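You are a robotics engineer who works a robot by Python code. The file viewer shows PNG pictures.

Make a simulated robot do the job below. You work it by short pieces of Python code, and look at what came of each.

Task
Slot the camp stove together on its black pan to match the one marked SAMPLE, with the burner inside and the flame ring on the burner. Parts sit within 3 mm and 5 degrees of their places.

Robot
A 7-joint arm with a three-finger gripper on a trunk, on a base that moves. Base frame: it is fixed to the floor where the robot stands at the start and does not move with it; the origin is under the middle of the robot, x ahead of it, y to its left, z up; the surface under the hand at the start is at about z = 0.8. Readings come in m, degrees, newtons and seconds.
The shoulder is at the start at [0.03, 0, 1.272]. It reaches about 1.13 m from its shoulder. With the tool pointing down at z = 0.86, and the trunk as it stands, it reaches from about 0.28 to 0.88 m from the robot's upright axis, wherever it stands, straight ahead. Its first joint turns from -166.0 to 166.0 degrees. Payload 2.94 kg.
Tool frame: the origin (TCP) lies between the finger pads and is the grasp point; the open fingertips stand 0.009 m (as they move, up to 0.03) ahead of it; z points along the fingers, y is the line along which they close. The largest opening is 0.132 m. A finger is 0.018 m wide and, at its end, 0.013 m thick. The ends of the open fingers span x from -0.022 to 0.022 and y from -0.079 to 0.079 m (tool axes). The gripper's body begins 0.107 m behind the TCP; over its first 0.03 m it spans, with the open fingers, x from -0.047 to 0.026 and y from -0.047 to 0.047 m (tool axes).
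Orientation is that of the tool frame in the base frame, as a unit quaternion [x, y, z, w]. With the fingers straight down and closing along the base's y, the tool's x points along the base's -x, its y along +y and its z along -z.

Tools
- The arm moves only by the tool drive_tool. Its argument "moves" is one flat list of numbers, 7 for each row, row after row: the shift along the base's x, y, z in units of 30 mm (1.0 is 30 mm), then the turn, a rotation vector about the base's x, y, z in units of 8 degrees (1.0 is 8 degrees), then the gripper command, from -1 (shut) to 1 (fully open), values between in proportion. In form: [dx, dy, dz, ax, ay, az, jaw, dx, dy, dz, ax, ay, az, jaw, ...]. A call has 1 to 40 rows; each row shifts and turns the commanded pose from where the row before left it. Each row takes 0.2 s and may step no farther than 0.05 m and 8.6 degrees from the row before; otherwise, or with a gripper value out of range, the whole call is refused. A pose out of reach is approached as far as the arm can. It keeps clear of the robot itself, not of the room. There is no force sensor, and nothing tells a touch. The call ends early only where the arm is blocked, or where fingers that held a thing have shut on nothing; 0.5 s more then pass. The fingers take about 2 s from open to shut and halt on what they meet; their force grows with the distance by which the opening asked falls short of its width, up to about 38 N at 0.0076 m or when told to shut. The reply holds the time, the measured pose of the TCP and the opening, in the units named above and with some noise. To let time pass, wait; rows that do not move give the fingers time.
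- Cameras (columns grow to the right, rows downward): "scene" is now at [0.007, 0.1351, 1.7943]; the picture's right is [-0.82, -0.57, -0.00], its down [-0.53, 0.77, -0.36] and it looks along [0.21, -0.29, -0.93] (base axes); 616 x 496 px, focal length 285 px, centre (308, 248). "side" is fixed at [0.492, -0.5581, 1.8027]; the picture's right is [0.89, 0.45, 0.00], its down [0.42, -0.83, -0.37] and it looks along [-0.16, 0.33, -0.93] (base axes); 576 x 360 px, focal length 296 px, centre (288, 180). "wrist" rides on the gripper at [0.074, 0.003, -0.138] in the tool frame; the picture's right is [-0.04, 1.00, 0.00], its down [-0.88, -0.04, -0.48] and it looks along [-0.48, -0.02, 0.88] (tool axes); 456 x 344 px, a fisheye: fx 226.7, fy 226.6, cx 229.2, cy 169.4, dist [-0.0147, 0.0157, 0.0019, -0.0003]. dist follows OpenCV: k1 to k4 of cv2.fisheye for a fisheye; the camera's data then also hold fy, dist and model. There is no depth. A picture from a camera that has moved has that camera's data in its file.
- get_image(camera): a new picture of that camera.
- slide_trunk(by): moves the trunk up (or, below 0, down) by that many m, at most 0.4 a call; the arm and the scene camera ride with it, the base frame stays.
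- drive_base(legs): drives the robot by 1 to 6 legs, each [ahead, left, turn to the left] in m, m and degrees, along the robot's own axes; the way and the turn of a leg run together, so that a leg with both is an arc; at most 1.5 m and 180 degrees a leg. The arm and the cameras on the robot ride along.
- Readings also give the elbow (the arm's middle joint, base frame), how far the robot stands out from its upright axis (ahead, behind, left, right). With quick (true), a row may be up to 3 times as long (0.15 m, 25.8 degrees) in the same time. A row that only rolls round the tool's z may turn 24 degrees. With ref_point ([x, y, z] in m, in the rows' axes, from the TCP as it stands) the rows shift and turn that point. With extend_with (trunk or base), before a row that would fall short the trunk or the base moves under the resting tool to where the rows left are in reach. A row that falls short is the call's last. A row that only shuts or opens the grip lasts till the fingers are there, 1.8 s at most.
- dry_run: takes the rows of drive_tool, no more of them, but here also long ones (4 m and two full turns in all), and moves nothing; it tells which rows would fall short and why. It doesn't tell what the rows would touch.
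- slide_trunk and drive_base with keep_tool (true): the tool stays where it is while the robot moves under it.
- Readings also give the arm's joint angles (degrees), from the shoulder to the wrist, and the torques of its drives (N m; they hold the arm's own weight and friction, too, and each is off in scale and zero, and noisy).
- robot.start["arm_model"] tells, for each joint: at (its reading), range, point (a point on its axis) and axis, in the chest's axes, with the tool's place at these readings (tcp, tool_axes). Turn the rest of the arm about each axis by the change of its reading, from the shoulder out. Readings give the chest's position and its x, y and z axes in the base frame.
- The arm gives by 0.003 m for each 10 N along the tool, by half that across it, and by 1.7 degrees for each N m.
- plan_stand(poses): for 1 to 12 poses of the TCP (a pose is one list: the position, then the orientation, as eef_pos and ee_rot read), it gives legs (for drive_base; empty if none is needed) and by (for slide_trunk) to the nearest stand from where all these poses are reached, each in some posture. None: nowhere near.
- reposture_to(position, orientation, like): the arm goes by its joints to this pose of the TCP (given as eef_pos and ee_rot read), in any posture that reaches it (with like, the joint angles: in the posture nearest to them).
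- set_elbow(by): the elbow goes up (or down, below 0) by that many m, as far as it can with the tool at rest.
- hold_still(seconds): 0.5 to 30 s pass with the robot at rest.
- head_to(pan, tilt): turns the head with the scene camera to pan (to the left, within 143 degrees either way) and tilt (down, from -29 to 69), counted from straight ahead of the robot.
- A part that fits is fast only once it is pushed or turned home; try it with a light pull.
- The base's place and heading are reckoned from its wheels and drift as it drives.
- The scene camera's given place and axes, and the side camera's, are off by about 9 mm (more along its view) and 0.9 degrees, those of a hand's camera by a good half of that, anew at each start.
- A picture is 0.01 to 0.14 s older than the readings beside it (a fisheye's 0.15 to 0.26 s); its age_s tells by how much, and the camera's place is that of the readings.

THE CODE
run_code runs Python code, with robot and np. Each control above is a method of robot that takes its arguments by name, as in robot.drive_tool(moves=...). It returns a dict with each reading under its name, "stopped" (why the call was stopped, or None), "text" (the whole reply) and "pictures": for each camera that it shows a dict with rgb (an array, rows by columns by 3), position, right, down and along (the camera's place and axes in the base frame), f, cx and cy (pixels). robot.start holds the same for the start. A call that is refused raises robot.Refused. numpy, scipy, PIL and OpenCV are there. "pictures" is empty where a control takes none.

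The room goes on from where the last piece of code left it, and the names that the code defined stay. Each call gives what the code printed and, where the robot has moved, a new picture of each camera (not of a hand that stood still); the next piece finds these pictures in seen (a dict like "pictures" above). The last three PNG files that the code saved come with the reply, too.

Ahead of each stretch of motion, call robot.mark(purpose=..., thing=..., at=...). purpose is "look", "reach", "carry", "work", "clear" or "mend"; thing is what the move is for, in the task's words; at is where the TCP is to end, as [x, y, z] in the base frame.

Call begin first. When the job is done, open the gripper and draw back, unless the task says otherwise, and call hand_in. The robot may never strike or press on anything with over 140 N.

Request:
begin()

```text
The code runs in /workdir/runs/start0.
clock: 0.0
eef_pos: [0.1407, -0.4978, 1.0464]
ee_rot: [0.001, 1.0, 0.001, -0.001]
gripper_width: 0.1319
joint angles: [77.6, 13.9, 27.2, 103.3, 0.0, 35.5, -77.6]
joint torques: [1.03, -23.07, -19.34, -7.77, -0.02, 0.19, -0.16]
elbow: [0.0801, -0.2259, 1.6305]
trunk travel left (down, up): [-0.335, 0.205]
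robot x, y, heading: [0.0017, 0.0036, 0.1]
stands out: [0.27, 0.27, 0.27, 0.586]
chest position: [0.0029, -0.0032, 1.27]
chest axes: [[1.0, 0.0, -0.0013], [0.0, 1.0, 0.0029], [0.0013, -0.0029, 1.0]]
head pan, tilt: [-55.1, 68.8]
at 0 s; pictures: scene, wrist, side
```

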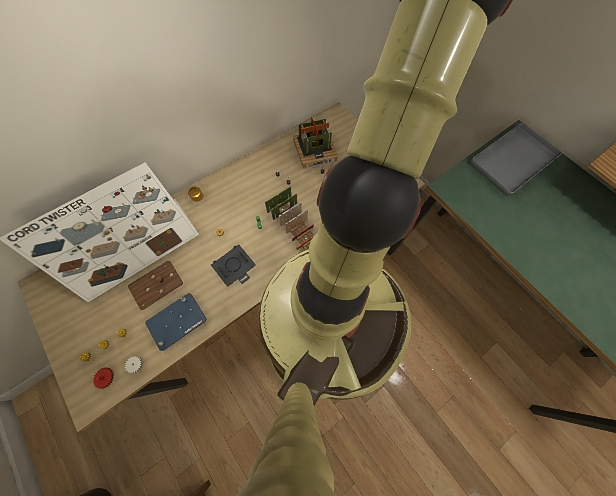

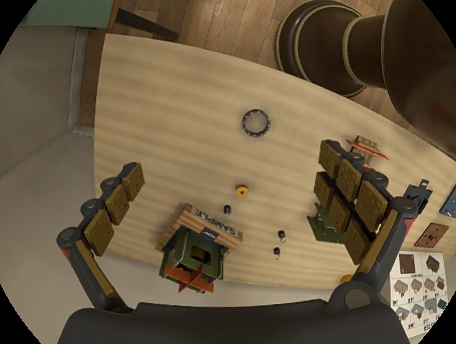

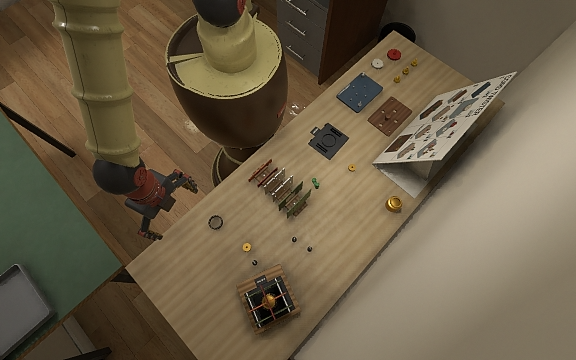

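```python
from PIL import Image
import cv2, json
S=robot.start
print(S.keys())
for k,v in S['pictures'].items():
    print(k,{a:(b if a!='rgb' else b.shape) for a,b in v.items()})
print(S['arm_model'])
def crop(p,box,s,name):
    im=Image.fromarray(p['rgb'].astype(np.uint8)).crop(box)
    im=im.resize((im.width*s,im.height*s),Image.BICUBIC); im.save(name); return im
crop(S['pictures']['side'],(190,100,430,350),5,'a.png')
crop(S['pictures']['scene'],(170,90,370,310),5,'b.png')
crop(S['pictures']['wrist'],(130,90,456,320),4,'c.png')
```

```text
dict_keys(['stopped', 'text', 'clock', 'eef_pos', 'ee_rot', 'gripper_width', 'joint angles', 'joint torques', 'elbow', 'trunk travel left (down, up)', 'robot x, y, heading', 'stands out', 'chest position', 'chest axes', 'head pan, tilt', 'pictures', 'arm_model'])
scene {'position': array([0.007 , 0.1351, 1.7943]), 'right': array([-8.201e-01, -5.723e-01, -6.000e-04]), 'down': array([-0.5339,  0.7654, -0.3594]), 'along': array([ 0.2061, -0.2945, -0.9332]), 'f': 284.6, 'cx': 308.0, 'cy': 248.0, 'age_s': 0.043, 'rgb': (496, 616, 3)}
wrist {'position': array([ 0.0674, -0.4947,  1.1854]), 'right': array([0.0426, 0.9991, 0.0013]), 'down': array([ 0.8792, -0.0381,  0.4751]), 'along': array([ 0.4747, -0.0192, -0.8799]), 'f': 226.7, 'cx': 229.2, 'cy': 169.4, 'fy': 226.6, 'dist': array([-0.0147,  0.0157,  0.0019, -0.0003]), 'model': 'fisheye', 'age_s': 0.208, 'rgb': (344, 456, 3)}
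side {'position': array([ 0.492 , -0.5581,  1.8027]), 'right': array([0.8941, 0.4479, 0.    ]), 'down': array([ 0.4167, -0.8317, -0.367 ]), 'along': array([-0.1644,  0.3281, -0.9302]), 'f': 296.2, 'cx': 288.0, 'cy': 180.0, 'age_s': 0.024, 'rgb': (360, 576, 3)}
{'at': [77.56, 13.86, 27.24, 103.29, -0.01, 35.49, -77.55], 'range': [[-164.0, 164.0], [-84.0, 118.0], [-26.0, 95.0], [2.0, 147.0], [-164.0, 164.0], [-115.0, 115.0], [-172.0, 172.0]], 'point': [[0.0285, 0.0032, -0.1769], [0.0283, 0.0037, 0.0011], [0.0396, -0.048, 0.2184], [0.0778, -0.2218, 0.36], [0.1017, -0.3301, 0.2772], [0.1372, -0.4903, 0.0495], [0.1373, -0.4907, -0.0205]], 'axis': [[0.0013, -0.0029, -1.0], [0.9765, 0.2154, 0.0007], [0.9765, 0.2154, 0.0007], [0.9765, 0.2154, 0.0007], [0.1265, -0.5708, -0.8113], [0.9765, 0.2155, 0.0006], [0.0017, -0.0049, -1.0]], 'slides': [False, False, False, False, False, False, False], 'tcp': [0.1377, -0.4916, -0.2185], 'tool_axes': [[-1.0, 0.0, -0.0017], [0.0, 1.0, -0.0049], [0.0017, -0.0049, -1.0]]}
at 0 s; pictures: a.png, b.png, c.png
```

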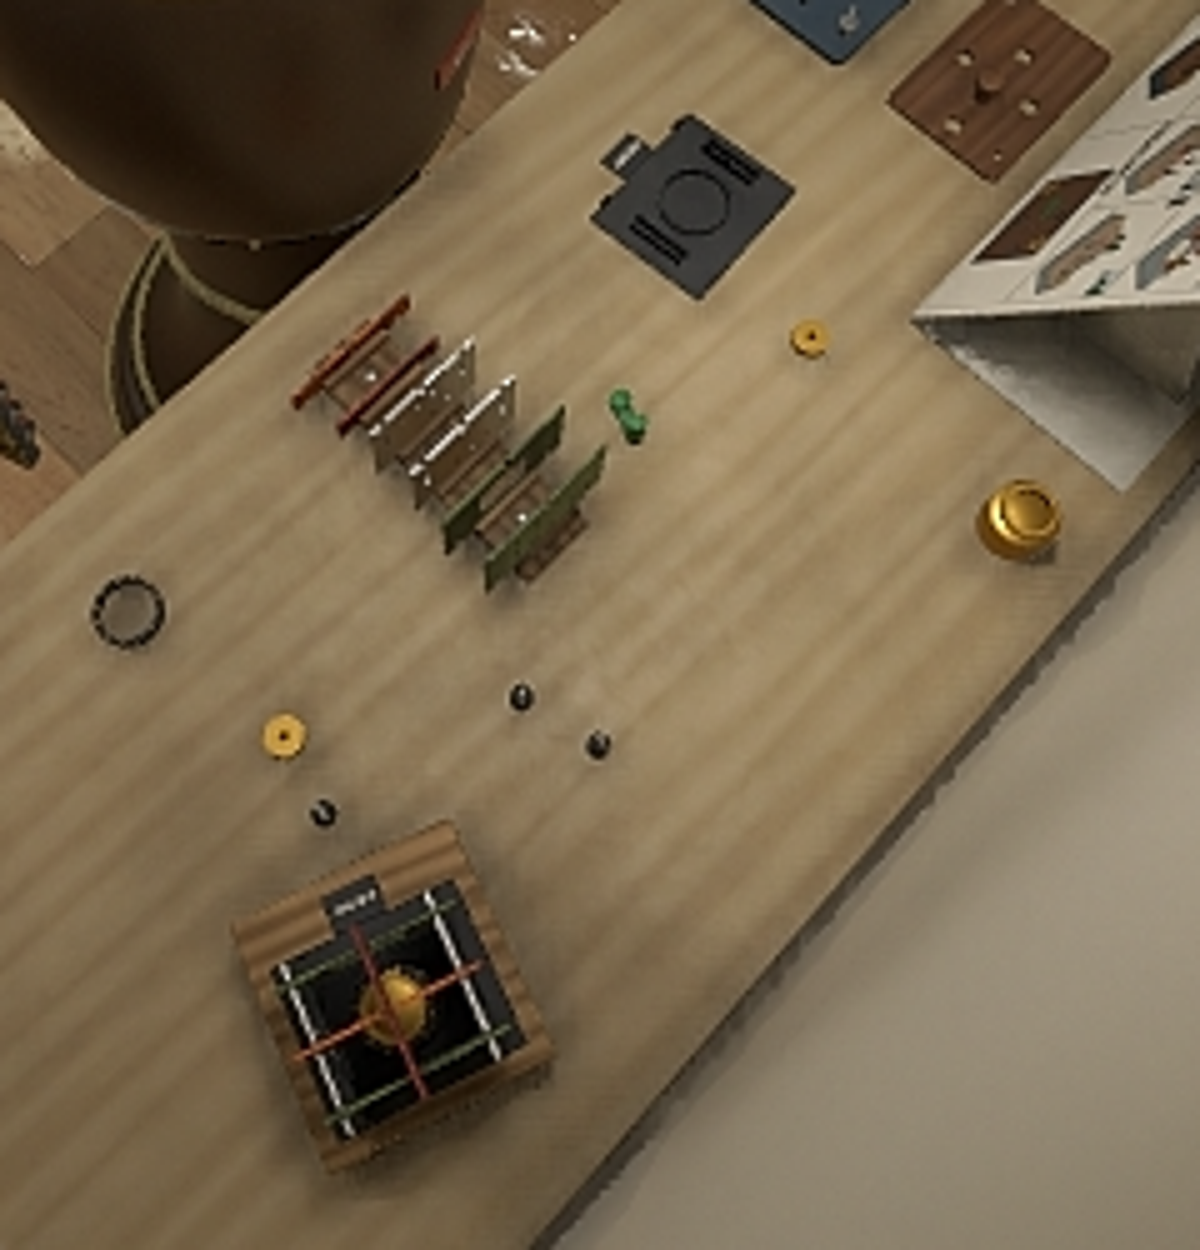

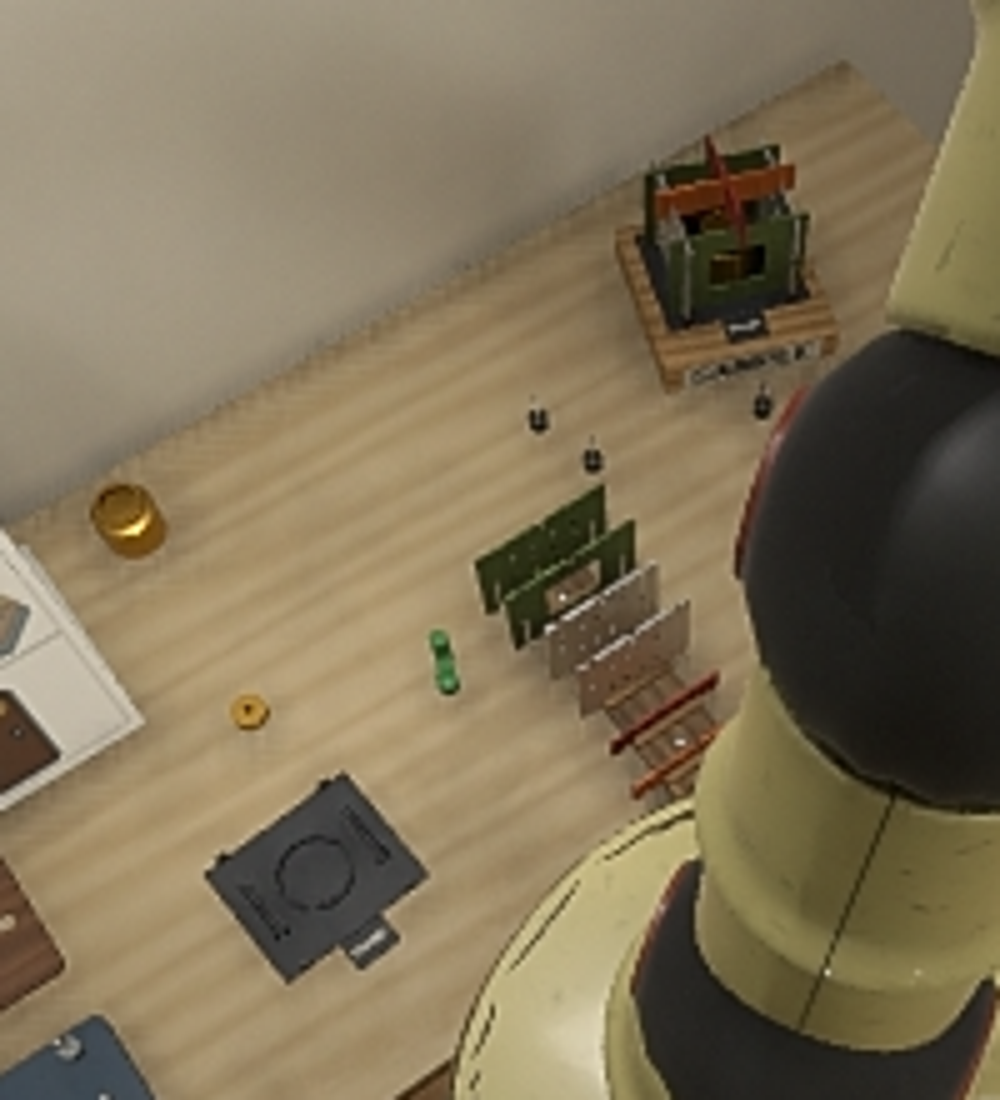

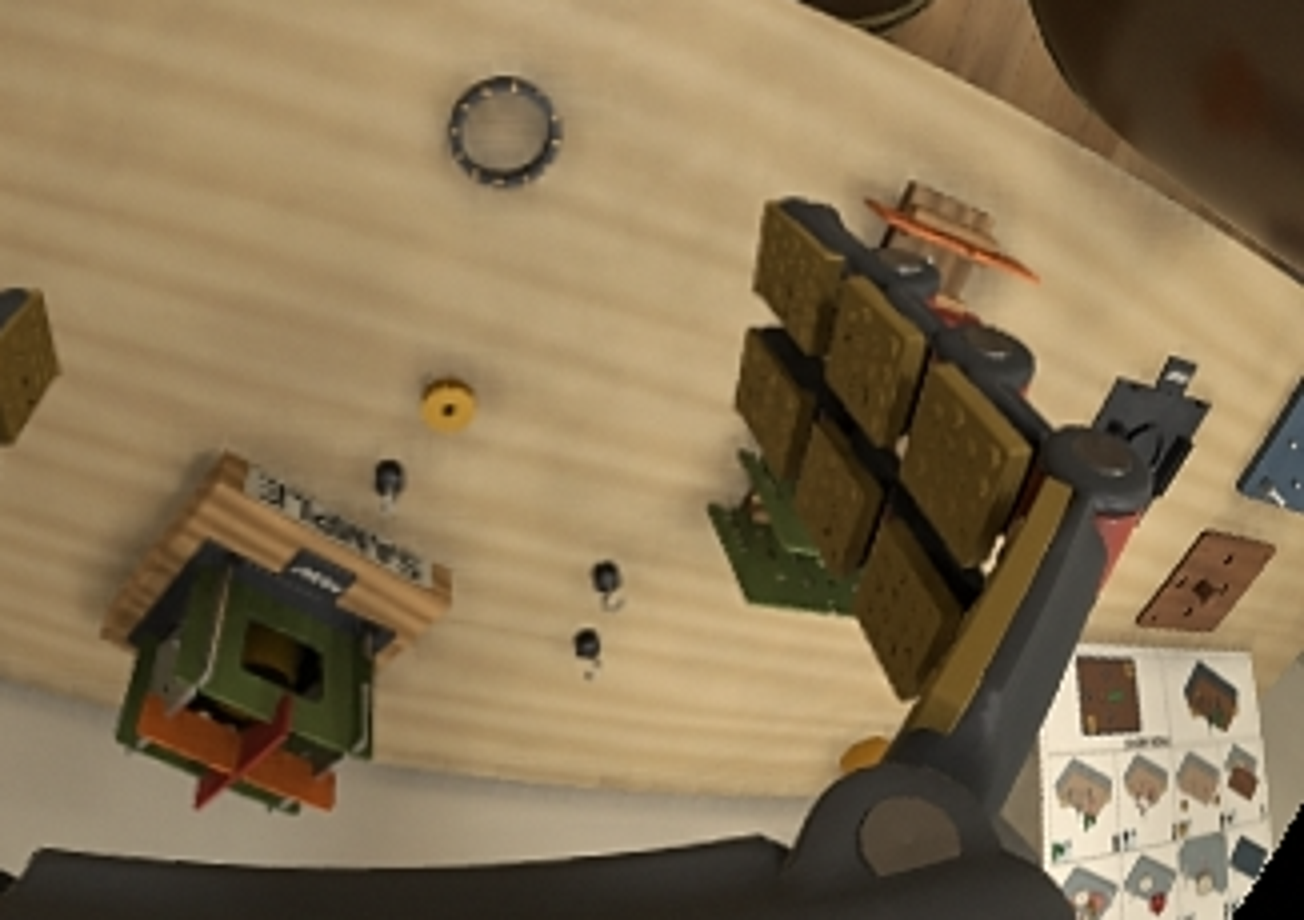

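```python
from scipy.spatial.transform import Rotation as Rot
from scipy.optimize import least_squares
np.set_printoptions(precision=4,suppress=True,linewidth=160)
def grab(cam,n=8):
    ps=[robot.get_image(camera=cam)['pictures'][cam] for i in range(n)]
    p=dict(ps[-1]); p['rgb']=np.mean([q['rgb'].astype(np.float32) for q in ps],0)
    for k in ['position','right','down','along']:
        p[k]=np.mean([q[k] for q in ps],0)
    return p
def camR(p):
    M=np.array([p['right'],p['down'],p['along']]).T
    U,_,V=np.linalg.svd(M); return U@V
def ray(p,uv):
    uv=np.atleast_2d(np.array(uv,float))
    x=(uv[:,0]-p['cx'])/p['f']; y=(uv[:,1]-p['cy'])/p.get('fy',p['f'])
    if p.get('model')=='fisheye':
        rd=np.hypot(x,y); th=rd.copy(); k=p['dist']
        for i in range(20):
            th=rd/(1+k[0]*th**2+k[1]*th**4+k[2]*th**6+k[3]*th**8)
        s=np.sin(th)/np.maximum(rd,1e-9)
        d=np.stack([x*s,y*s,np.cos(th)],1)
    else:
        d=np.stack([x,y,np.ones_like(x)],1); d/=np.linalg.norm(d,axis=1,keepdims=True)
    return d@camR(p).T
def proj(p,P):
    P=np.atleast_2d(np.array(P,float)); c=(P-p['position'])@camR(p)
    if p.get('model')=='fisheye':
        r=np.hypot(c[:,0],c[:,1]); th=np.arctan2(r,c[:,2]); k=p['dist']
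        rd=th*(1+k[0]*th**2+k[1]*th**4+k[2]*th**6+k[3]*th**8); s=rd/np.maximum(r,1e-12)
        return np.stack([p['cx']+p['f']*c[:,0]*s,p['cy']+p['fy']*c[:,1]*s],1)
    return np.stack([p['cx']+p['f']*c[:,0]/c[:,2],p['cy']+p['f']*c[:,1]/c[:,2]],1)
def onz(p,uv,z):
    d=ray(p,uv); t=(z-p['position'][2])/d[:,2]
    return p['position']+d*t[:,None]
def tri(obs):
    A=np.zeros((3,3));b=np.zeros(3)
    for p,uv in obs:
        d=ray(p,uv)[0]; M=np.eye(3)-np.outer(d,d); A+=M; b+=M@p['position']
    X=np.linalg.solve(A,b)
    return X,[np.round(proj(p,X)[0]-np.array(uv),2) for p,uv in obs]
def crop(p,box,s,name,gam=1.0,grid=True):
    a=np.clip(p['rgb'].astype(np.float32),0,255)
    a=255*(a/255)**gam
    x0,y0,x1,y1=box
    a=cv2.resize(a[y0:y1,x0:x1],None,fx=s,fy=s,interpolation=cv2.INTER_CUBIC)
    a=np.ascontiguousarray(np.clip(a,0,255).astype(np.uint8))
    if grid:
        st=10 if s>=5 else 20
        for x in range((x0//st+1)*st,x1,st):
            X=int((x-x0+0.5)*s); cv2.line(a,(X,0),(X,8),(0,255,255),1); cv2.putText(a,str(x),(X-12,20),0,0.38,(0,255,255),1)
        for y in range((y0//st+1)*st,y1,st):
            Y=int((y-y0+0.5)*s); cv2.line(a,(0,Y),(8,Y),(0,255,255),1); cv2.putText(a,str(y),(10,Y+4),0,0.38,(0,255,255),1)
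    if name: Image.fromarray(a).save(name)
    return a
sd0=grab('side',16); sc0=grab('scene',16); w0=grab('wrist',16)
crop(sd0,(225,255,310,340),12,'a.png',0.7)
crop(sc0,(285,105,345,175),14,'b.png',0.7)
crop(w0,(150,195,250,300),10,'c.png',0.7)
for n,a,b in [('pan',(328.5,140),(232.5,264.5)),('burner',(394.5,201.5),(194.5,191)),('yel',(351.5,167.5),(219.5,232)),('samplex',(267,301),(314.5,126))]:
    print(n,tri([(sd0,a),(sc0,b)]))
print(tri([(sd0,(215.3,222)),(w0,(256,122.5))]))
print(robot.get_image(camera='side')['text'])
```

```text
pan (array([0.3955, 0.0224, 0.8092]), [array([ 5.02, -1.5 ]), array([5.62, 0.16])])
burner (array([ 0.6941, -0.1154,  0.845 ]), [array([ 5.44, -1.57]), array([5.06, 0.82])])
yel (array([ 0.5172, -0.0468,  0.8129]), [array([ 5.22, -1.56]), array([5.4, 0.4])])
samplex (array([ 0.4583, -0.5835,  0.9265]), [array([ 5.86, -1.17]), array([ 4.14, -0.34])])
(array([ 0.1723, -0.4576,  0.8359]), [array([ 0.27, -0.51]), array([-1.16,  0.01])])
taken
at 0 s; pictures: a.png, b.png, c.png
```

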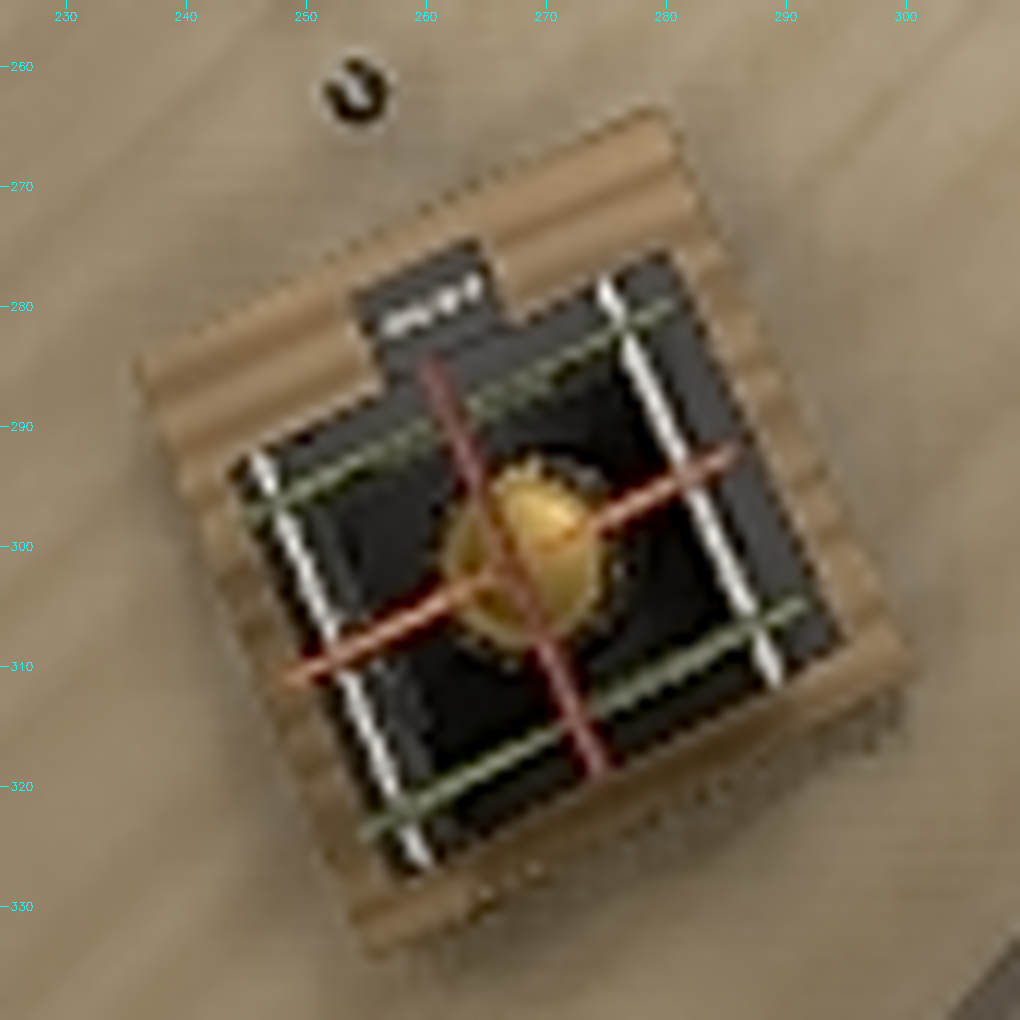

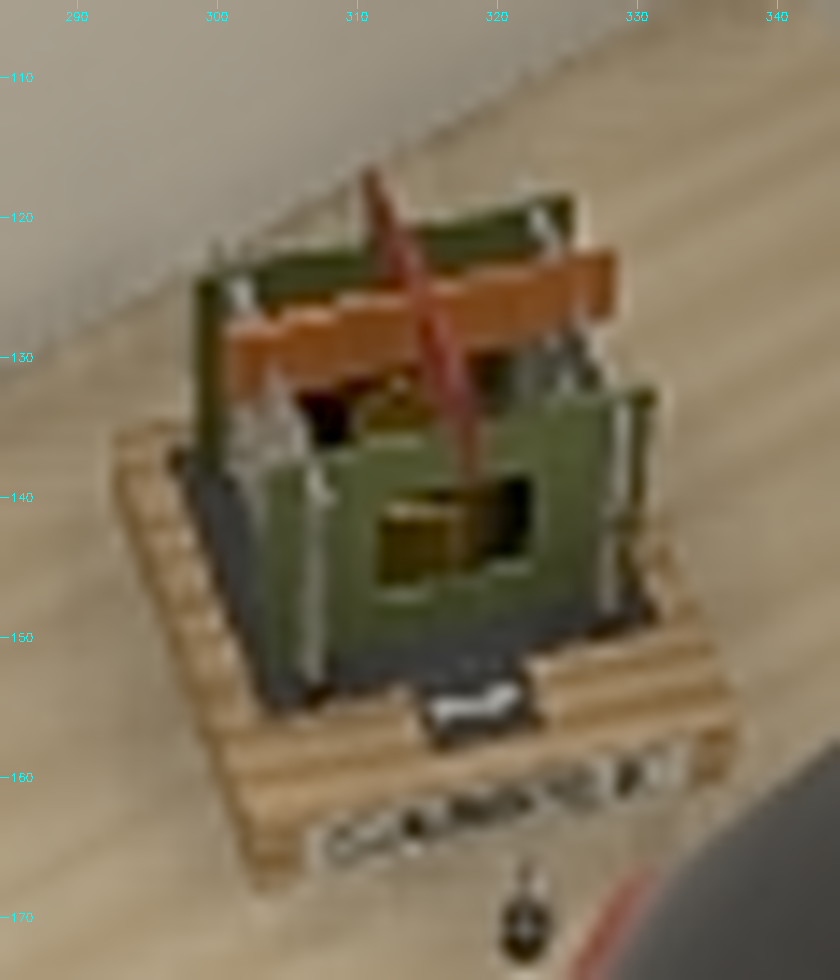

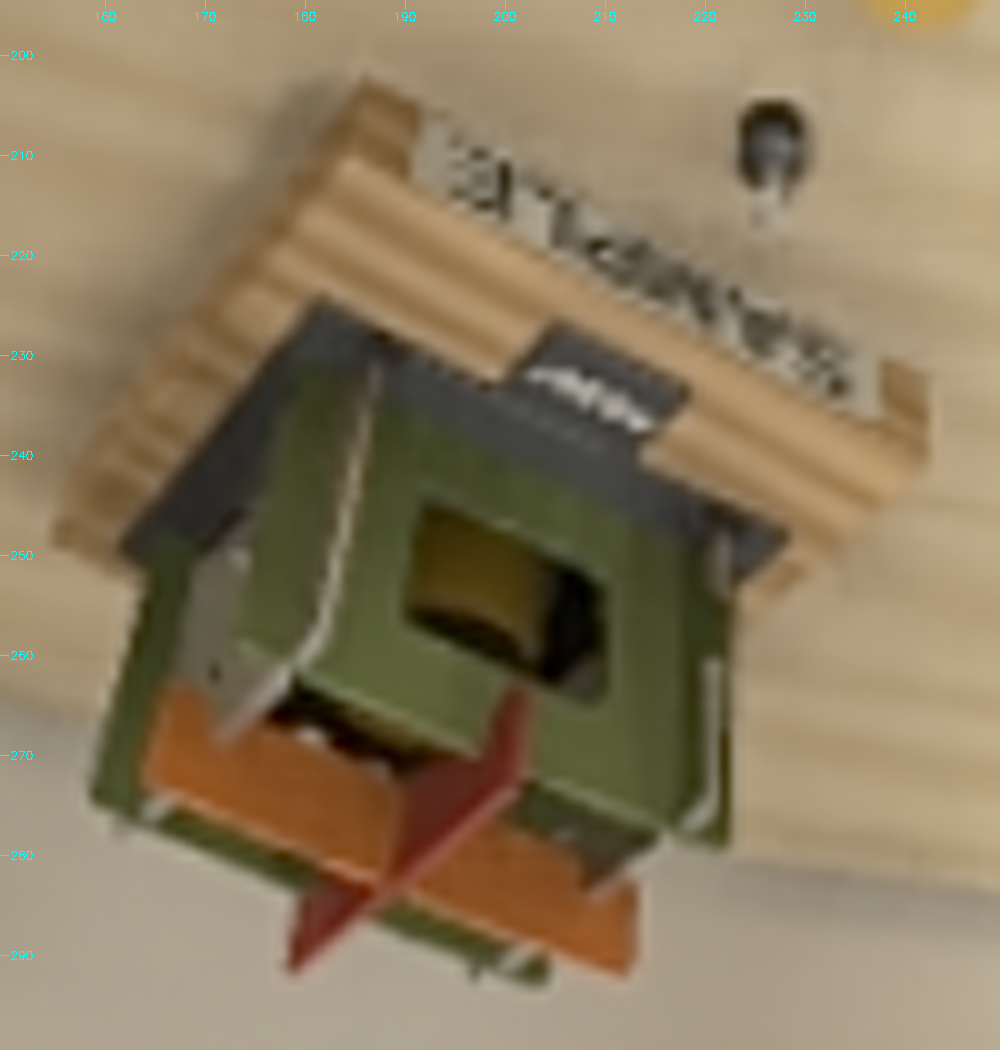

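```python
crop(sd0,(240,150,325,225),12,'a.png',0.8)
crop(sc0,(255,180,325,260),13,'b.png',0.8)
a=crop(sd0,(303,117,353,167),12,None,0.6); b=crop(sc0,(208,240,258,290),12,None,0.6)
c=crop(sd0,(370,180,420,230),12,None,0.8); d=crop(sc0,(170,170,220,220),12,None,0.8)
Image.fromarray(np.vstack([np.hstack([a,b]),np.hstack([c,d])])).save('c.png')
for n,uv in [('table c1',(124,267)),('table c2',(394,30)),('pan',(328.5,140)),('ring',(215.3,222)),('tab',(315,131))]:
    print(n,onz(sd0,uv,0.82))
for n,uv in [('table c1',(78,429)),('table c2',(339,102)),('tc3',(18,283)),('pan',(232.5,264.5))]:
    print(n,onz(sc0,uv,0.82))
print(onz(w0,[(104,34),(256,122.5),(400,124),(200,45),(99,262)],0.82))
```

```text
table c1 [[-0.0164 -0.7135  0.82  ]]
table c2 [[0.4188 0.6427 0.82  ]]
pan [[0.3822 0.0017 0.82  ]]
ring [[ 0.1671 -0.4578  0.82  ]]
tab [[0.3204 0.0144 0.82  ]]
table c1 [[0.4511 0.6845 0.82  ]]
table c2 [[ 0.5153 -0.8399  0.82  ]]
tc3 [[0.9806 0.5169 0.82  ]]
pan [[0.4081 0.0347 0.82  ]]
[[-0.0032 -0.7019  0.82  ]
 [ 0.1771 -0.4539  0.82  ]
 [ 0.1739 -0.1479  0.82  ]
 [ 0.0441 -0.5384  0.82  ]
 [ 0.5659 -0.9101  0.82  ]]
at 0 s; pictures: a.png, b.png, c.png
```

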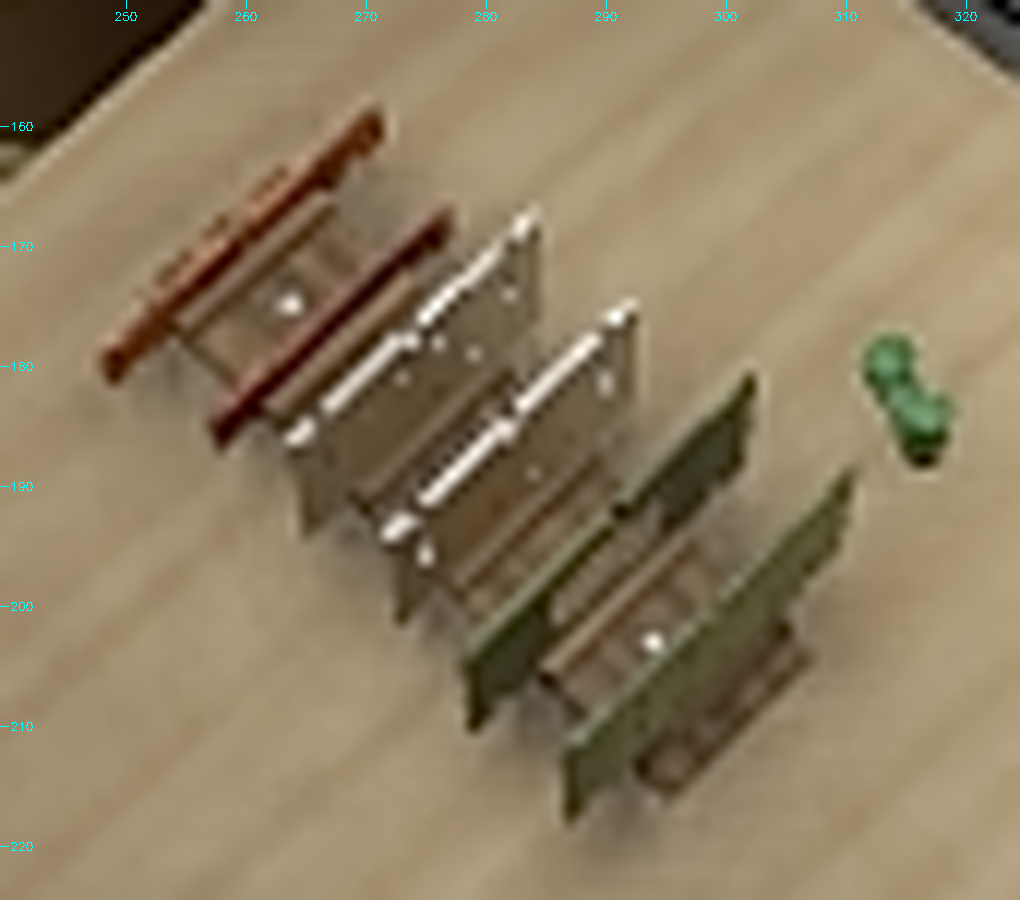

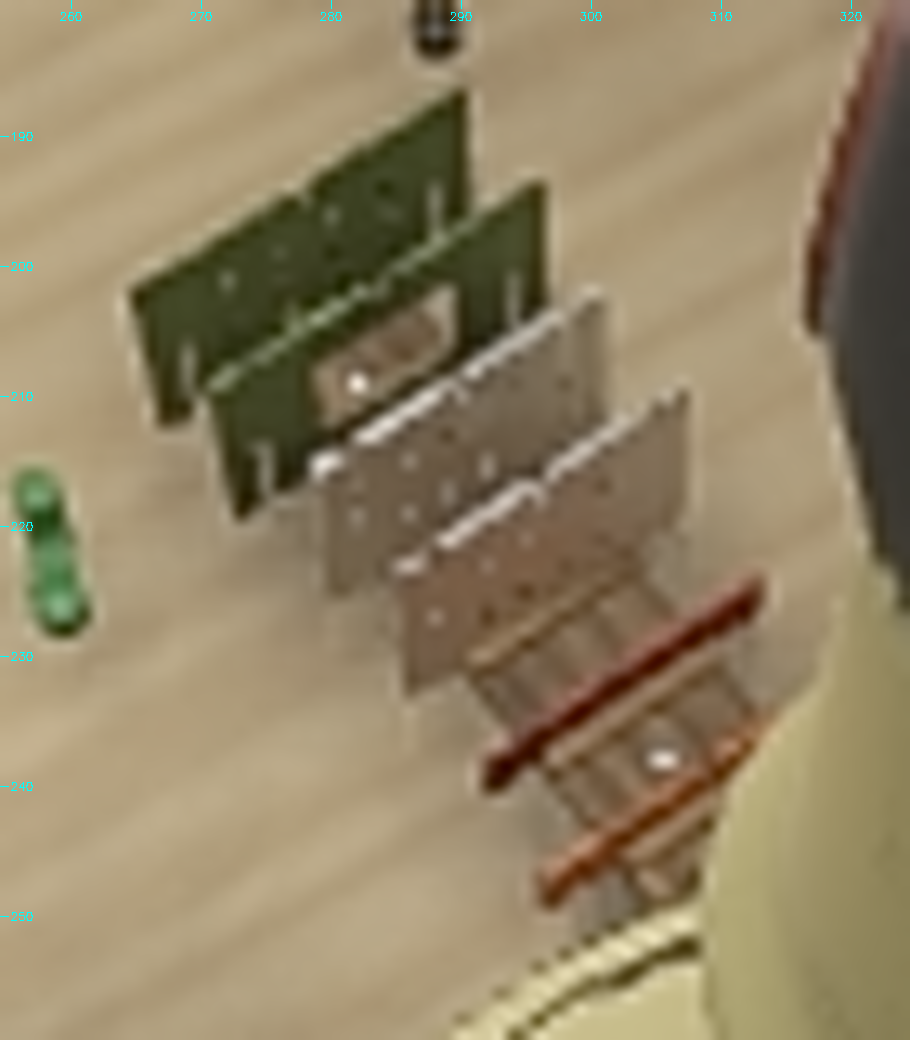

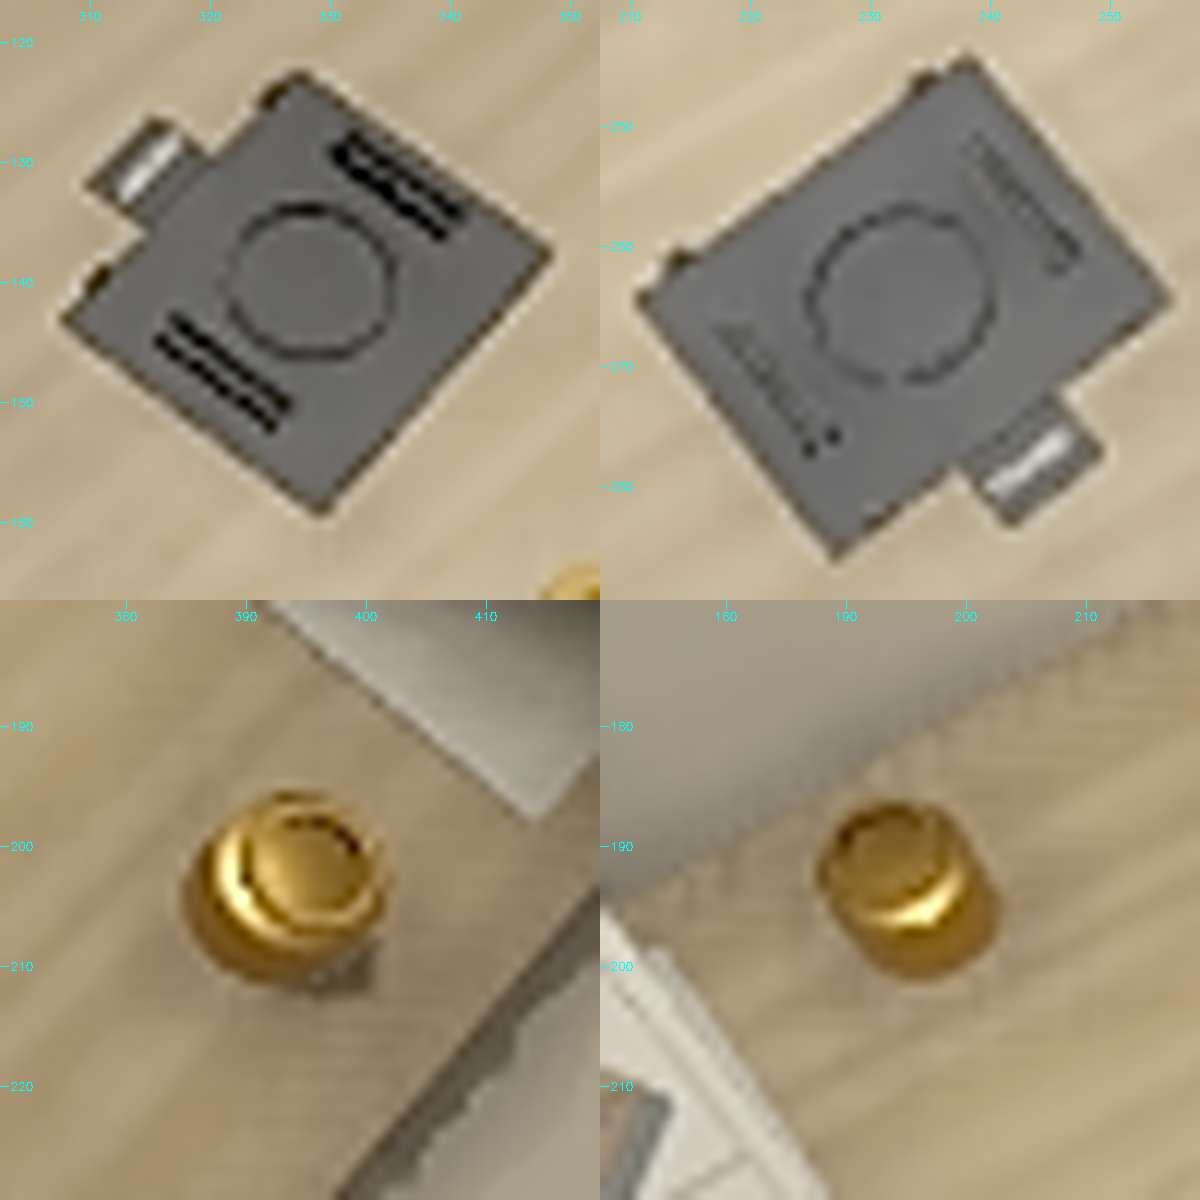

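```python
# rough joint calibration of side & scene using common points (priors: 9 mm / 0.9 deg)
pairs={'panA':((307.3,143.0),(255.2,264.3)),'panB':((327.6,122.0),(227.2,286.3)),'panC':((348.8,137.6),(210.2,264.0)),'panD':((329.0,159.8),(238.3,243.6)),
'yel':((351.5,167.3),(219.5,231.8)),'burn':((395.3,201.2),(193.8,190.6)),
'g2a':((286.8,212.8),(290.2,186.4)),'g2b':((310.6,188.2),(264.4,202.0)),'g1a':((278.3,205.0),(296.4,193.3)),'g1b':((302.4,180.3),(270.4,209.4)),
's2a':((271.4,194.3),(301.1,201.8)),'s2b':((292.6,174.3),(278.5,215.7)),'s1a':((263.2,186.6),(307.5,209.2)),'s1b':((284.4,166.8),(284.7,223.6)),
'tc':((394,30),(78,429)),'card1':((372.5,163.5),(198.5,234)),'redb':((274.6,319.2),(310.6,116.6)),'or1':((248.2,311.3),(328.3,122.6)),'or2':((285.8,292.2),(300.6,128.2))}
wp={'redb':(178.6,291.5),'or1':(163.7,272.3),'or2':(212.6,291.8)}
def adj(p,x):
    q=dict(p); Rm=Rot.from_rotvec(x[3:6]).as_matrix()@camR(p); q['position']=p['position']+x[:3]
    q['right'],q['down'],q['along']=Rm.T; return q
def res(x):
    a=adj(sd0,x[:6]); b=adj(sc0,x[6:12]); w=adj(w0,x[12:18]); r=[]
    for k,(u,v) in pairs.items():
        ob=[(a,u),(b,v)]+([(w,wp[k])] if k in wp else [])
        X,_=tri(ob); r+= [proj(p,X)[0]-np.array(uv) for p,uv in ob]
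    for u,v in [((215.3,222),(256,122.5)),((246.3,246.7),(241.5,191.8)),((124,267),(104,34))]:
        ob=[(a,u),(w,v)]; X,_=tri(ob); r+= [proj(p,X)[0]-np.array(uv) for p,uv in ob]
    sg=np.array([.006]*3+[.01]*3+[.006]*3+[.01]*3+[.003]*3+[.006]*3)
    return np.concatenate([np.concatenate(r)/0.4,x/sg])
o=least_squares(res,np.zeros(18)); print(o.x,o.cost)
xsd,xsc=o.x[:6],o.x[6:12]
sd=adj(sd0,xsd); sc=adj(sc0,xsc)
for k,(u,v) in pairs.items(): print(k,tri([(sd,u),(sc,v)]))
print('card',onz(sd,[(372.5,163.5),(414,198)],0.81), tri([(sd,(452,158)),(sc,(146,163))]))
print('table back',onz(sd,[(300,345),(420,200)],0.81))
crop(sd0,(350,50,540,240),6,'a.png',1)
```

```text
[ 0.0033  0.0012  0.0028  0.0022 -0.0131 -0.0061 -0.0018 -0.0042 -0.0009 -0.0126  0.0099 -0.0011 -0.0004  0.0008 -0.0005  0.0027  0.0015  0.0005] 8.444722224842371
panA (array([ 0.3335, -0.0319,  0.805 ]), [array([ 0.24, -0.05]), array([0.26, 0.01])])
panB (array([0.3646, 0.089 , 0.8032]), [array([-0.04,  0.01]), array([-0.05, -0.  ])])
panC (array([0.4668, 0.0609, 0.8059]), [array([ 0.28, -0.08]), array([0.32, 0.03])])
panD (array([ 0.4359, -0.0594,  0.8045]), [array([ 0.29, -0.07]), array([0.3 , 0.02])])
yel (array([ 0.522 , -0.054 ,  0.8114]), [array([ 0.14, -0.04]), array([0.14, 0.02])])
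burn (array([ 0.7011, -0.1222,  0.8455]), [array([-0.07,  0.02]), array([-0.07, -0.01])])
g2a (array([ 0.393 , -0.3325,  0.8846]), [array([-0.1 ,  0.02]), array([-0.09, -0.  ])])
g2b (array([ 0.4275, -0.2232,  0.8885]), [array([ 0.24, -0.05]), array([0.23, 0.02])])
g1a (array([ 0.3567, -0.3216,  0.8845]), [array([-0.15,  0.02]), array([-0.13, -0.  ])])
g1b (array([ 0.3911, -0.2109,  0.8897]), [array([ 0.07, -0.01]), array([0.07, 0.  ])])
s2a (array([ 0.3206, -0.3003,  0.8882]), [array([-0.21,  0.03]), array([-0.19, -0.  ])])
s2b (array([ 0.3522, -0.2067,  0.8906]), [array([-0.1 ,  0.02]), array([-0.09, -0.  ])])
s1a (array([ 0.2841, -0.2887,  0.8882]), [array([-0.22,  0.03]), array([-0.21,  0.  ])])
s1b (array([ 0.3156, -0.1944,  0.8905]), [array([-0.07,  0.01]), array([-0.07, -0.  ])])
tc (array([0.4411, 0.6686, 0.8063]), [array([-0.07,  0.04]), array([-0.14,  0.02])])
card1 (array([ 0.5855, -0.0021,  0.8046]), [array([-0.24,  0.07]), array([-0.26, -0.03])])
redb (array([ 0.4996, -0.6207,  0.9286]), [array([ 0.18, -0.03]), array([ 0.12, -0.  ])])
or1 (array([ 0.426 , -0.6355,  0.9285]), [array([-0.14,  0.02]), array([-0.1 ,  0.01])])
or2 (array([ 0.4962, -0.5469,  0.9313]), [array([ 0.09, -0.02]), array([0.07, 0.  ])])
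card [[ 0.5857 -0.0044  0.81  ]
 [ 0.7647 -0.0649  0.81  ]] (array([ 0.741 , -0.0462,  1.0694]), [array([-5.77,  1.78]), array([-5.33, -1.83])])
table back [[ 0.599  -0.6581  0.81  ]
 [ 0.786  -0.0625  0.81  ]]
at 0 s; pictures: a.png
```

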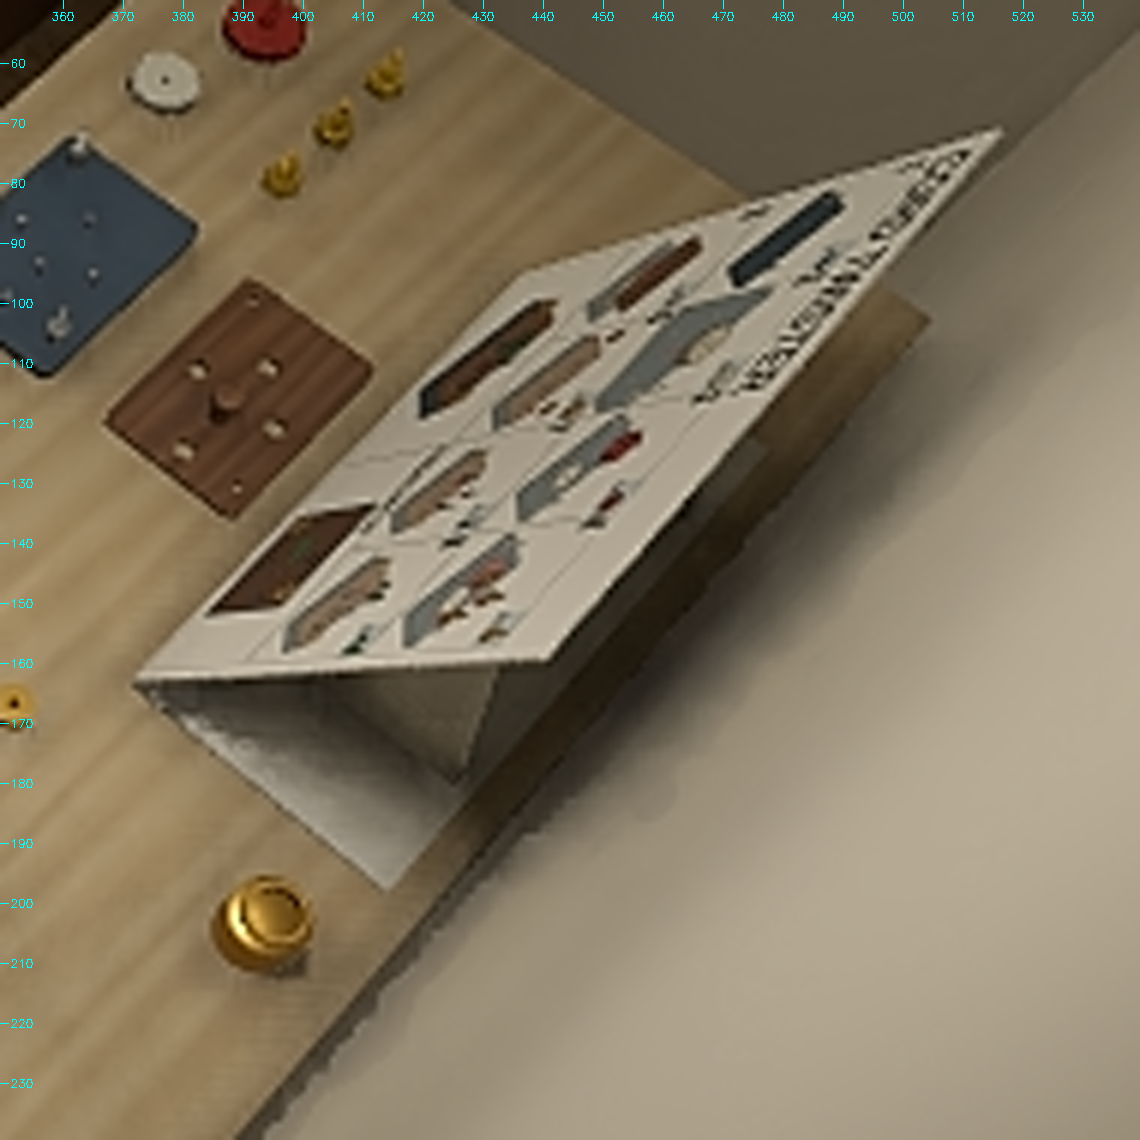

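```python
print('apex',tri([(sd,(441,159.5)),(sc,(146,163))]))
r=robot.get_image(camera='wrist'); print(r.keys())
for i in range(4):
    q=robot.get_image(camera='wrist')['pictures']['wrist']; print(q['position'],q['right'],q['along'],q['rgb'][100,200])
def Rtool(psi,tilt=0):
    return Rot.from_euler('z',psi,degrees=True)*Rot.from_euler('y',tilt,degrees=True)*Rot.from_quat([0,1,0,0])
Rt=Rot.from_quat(S['ee_rot']); pw=S['pictures']['wrist']
print(Rt.inv().apply(pw['position']-S['eef_pos']), Rt.inv().as_matrix()@camR(pw))
def pose(p,psi): return list(p)+list(Rtool(psi).as_quat())
print(robot.plan_stand(poses=[pose([.70,-.122,.84],-18),pose([.40,.015,.84],-15),pose([.18,-.45,.83],0),pose([.228,-.218,.84],72),pose([.228,-.218,.95],72),pose([.41,-.278,.88],72),pose([.4,.015,1.0],75)])['text'])
print(S['eef_pos'],S['ee_rot'])
```

```text
apex (array([ 0.7275, -0.0511,  1.0664]), [array([-0.54,  0.18]), array([-0.52, -0.16])])
dict_keys(['stopped', 'text', 'taken', 'pictures'])
[ 0.0674 -0.4947  1.1854] [0.0426 0.9991 0.0013] [ 0.4747 -0.0192 -0.8799] [160 134  95]
[ 0.0674 -0.4947  1.1854] [0.0426 0.9991 0.0013] [ 0.4747 -0.0192 -0.8799] [152 127  90]
[ 0.0674 -0.4947  1.1854] [0.0426 0.9991 0.0013] [ 0.4747 -0.0192 -0.8799] [163 137  98]
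[ 0.0674 -0.4947  1.1854] [0.0426 0.9991 0.0013] [ 0.4747 -0.0192 -0.8799] [148 124  88]
[ 0.0736  0.0032 -0.1388] [[-0.0406 -0.8782 -0.4765]
 [ 0.9992 -0.0354 -0.02  ]
 [ 0.0007 -0.4769  0.879 ]]
legs: []
by: 0.0
[0.1407, -0.4978, 1.0464] [0.001, 1.0, 0.001, -0.001]
at 0 s; pictures: scene, wrist, side
```

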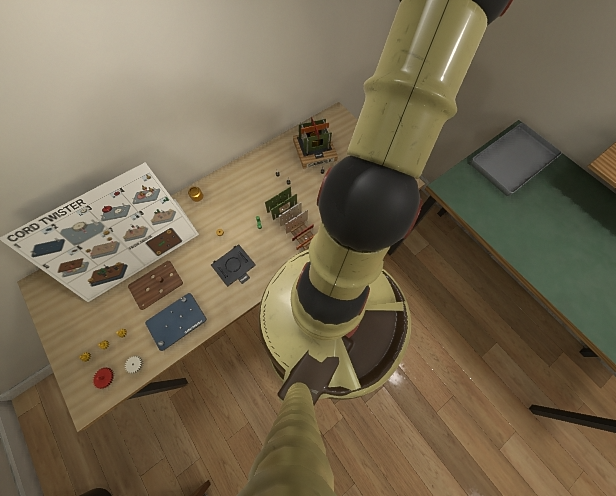

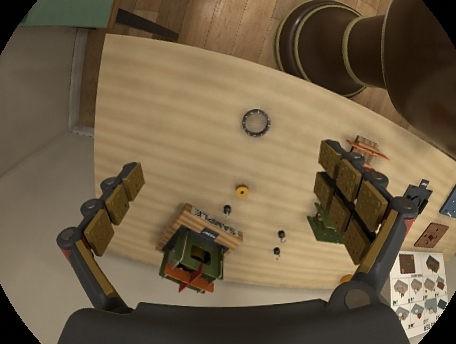

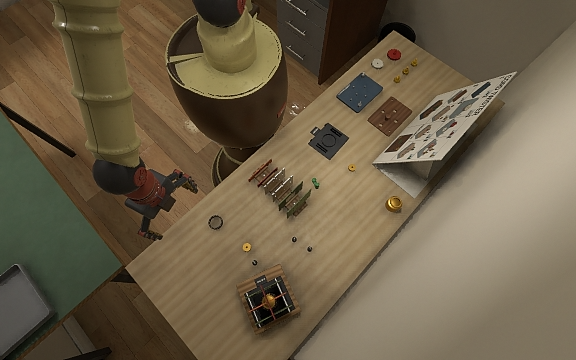

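```python
from scipy.interpolate import CubicSpline
from scipy.spatial.transform import Slerp
st={'p':np.array(S['eef_pos'],float),'R':Rot.from_quat(S['ee_rot']),'g':1.0}
LOG=[]; V={}
def jaw(w): return float(np.clip(2*w/0.132-1,-1,1))
def mkpath(pts,rad=0.04):
    # polyline with rounded corners, densely sampled
    pts=[np.array(p,float) for p in pts]; out=[pts[0]]
    for i in range(1,len(pts)-1):
        a,b,c=pts[i-1],pts[i],pts[i+1]; l1=np.linalg.norm(b-a); l2=np.linalg.norm(c-b)
        r1=min(rad,l1*(0.5 if i>1 else 0.9)); r2=min(rad,l2*(0.5 if i<len(pts)-2 else 0.9))
        p0=b+(a-b)/l1*r1; p2=b+(c-b)/l2*r2
        for t in np.linspace(0,1,15): out.append((1-t)**2*p0+2*t*(1-t)*b+t*t*p2)
    out.append(pts[-1]); out=np.array(out)
    s=np.r_[0,np.cumsum(np.linalg.norm(np.diff(out,axis=0),axis=1))]
    return out,s
def plan(pts,R=None,w=None,v=0.14,wv=26,rad=0.04,rwin=(0,1),gwin=(0,1),nmin=2):
    P,s=mkpath([st['p']]+list(pts),rad); L=s[-1]
    R=st['R'] if R is None else R
    rv=(R*st['R'].inv()).as_rotvec(); ang=np.degrees(np.linalg.norm(rv))
    g1=st['g'] if w is None else jaw(w)
    n=max(nmin,int(np.ceil(max(L/v,ang/wv)/0.2)))
    while True:
        t=np.arange(n+1)/n; a=0.25
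        u=np.where(t<a,t*t/(2*a),np.where(t>1-a,1-a-(1-t)**2/(2*a),t-a/2))/(1-a)
        Q=np.stack([np.interp(u*L,s,P[:,k]) for k in range(3)],1)
        ur=np.clip((u-rwin[0])/(rwin[1]-rwin[0]),0,1); ug=np.clip((u-gwin[0])/(gwin[1]-gwin[0]),0,1)
        dQ=np.diff(Q,axis=0); dR=np.diff(ur)[:,None]*np.degrees(rv)[None]
        if np.linalg.norm(dQ,axis=1).max()<0.048 and np.linalg.norm(dR,axis=1).max()<8.3: break
        n+=1
    rows=np.hstack([dQ/0.03,dR/8,(st['g']+(g1-st['g'])*ug[1:])[:,None]])
    return rows,Q[-1],R,g1
def report(r):
    Rm=Rot.from_quat(r['ee_rot']); e=np.array(r['eef_pos'])-st['p']
    print('t',r['clock'],'stop',r['stopped'],'pos',r['eef_pos'],'err mm',np.round(e*1000,1),'rot err',np.round(np.degrees((Rm*st['R'].inv()).as_rotvec()),2),'w',r['gripper_width'],'chest',r['chest position'])
    print('   q',r['joint angles'],'tau',r['joint torques'])
def go(pts,R=None,w=None,dry=False,**k):
    rows,p,R,g=plan(pts,R,w,**k)
    assert len(rows)<=40,len(rows)
    mv=[float(x) for x in rows.ravel()]
    if dry:
        print(len(rows),robot.dry_run(moves=mv)['text']); return
    r=robot.drive_tool(moves=mv); st.update(p=p,R=R,g=g); st['last']=r
    LOG.append((p.copy(),R,{a:b for a,b in r.items() if a!='pictures'},{a:b for a,b in r['pictures'].get('wrist',{}).items() if a!='rgb'})); report(r); return r
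def view(name,n=10):
    p=grab('wrist',n); r=st.get('last',S); p['eef']=np.array(r['eef_pos']); p['q']=np.array(r['ee_rot']); p['w']=r['gripper_width']; p['cp']=st['p'].copy(); p['cR']=st['R']; p['joints']=r['joint angles']
    V[name]=p; return p
view('v0')
robot.mark(purpose='reach',thing='burner',at=[0.701,-0.122,0.84])
go([(0.34,-0.375,1.0)],Rtool(-12),dry=True)
r=go([(0.34,-0.375,1.0)],Rtool(-12))
print(r['text'])
p=view('v1'); crop(p,(0,0,456,344),3,'a.png',0.9)
```

```text
9 every row is in reach
t 3.1 stop None pos [0.3394, -0.3755, 1.0019] err mm [-0.6 -0.5  1.9] rot err [-0.11  0.01 -0.05] w 0.1319 chest [0.003, -0.0032, 1.2709]
   q [50.7, 14.6, 31.2, 105.4, -0.1, 28.6, -38.6] tau [0.55, -22.63, -19.11, -6.94, -0.01, 0.16, -0.11]
clock: 3.1
eef_pos: [0.3394, -0.3755, 1.0019]
ee_rot: [0.105, 0.995, -0.001, 0.0]
gripper_width: 0.1319
joint angles: [50.7, 14.6, 31.2, 105.4, -0.1, 28.6, -38.6]
joint torques: [0.55, -22.63, -19.11, -6.94, -0.01, 0.16, -0.11]
elbow: [0.1852, -0.1904, 1.6149]
joints allow a turn about the tool's z of: [210.0, -130.0]
trunk travel left (down, up): [-0.335, 0.205]
robot x, y, heading: [0.0017, 0.0036, 0.1]
stands out: [0.404, 0.27, 0.27, 0.463]
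chest position: [0.003, -0.0032, 1.2709]
chest axes: [[1.0, 0.0, -0.0028], [0.0, 1.0, 0.002], [0.0029, -0.002, 1.0]]
head pan, tilt: [-55.1, 68.8]
at 3 s; pictures: scene, wrist, side, a.png
```

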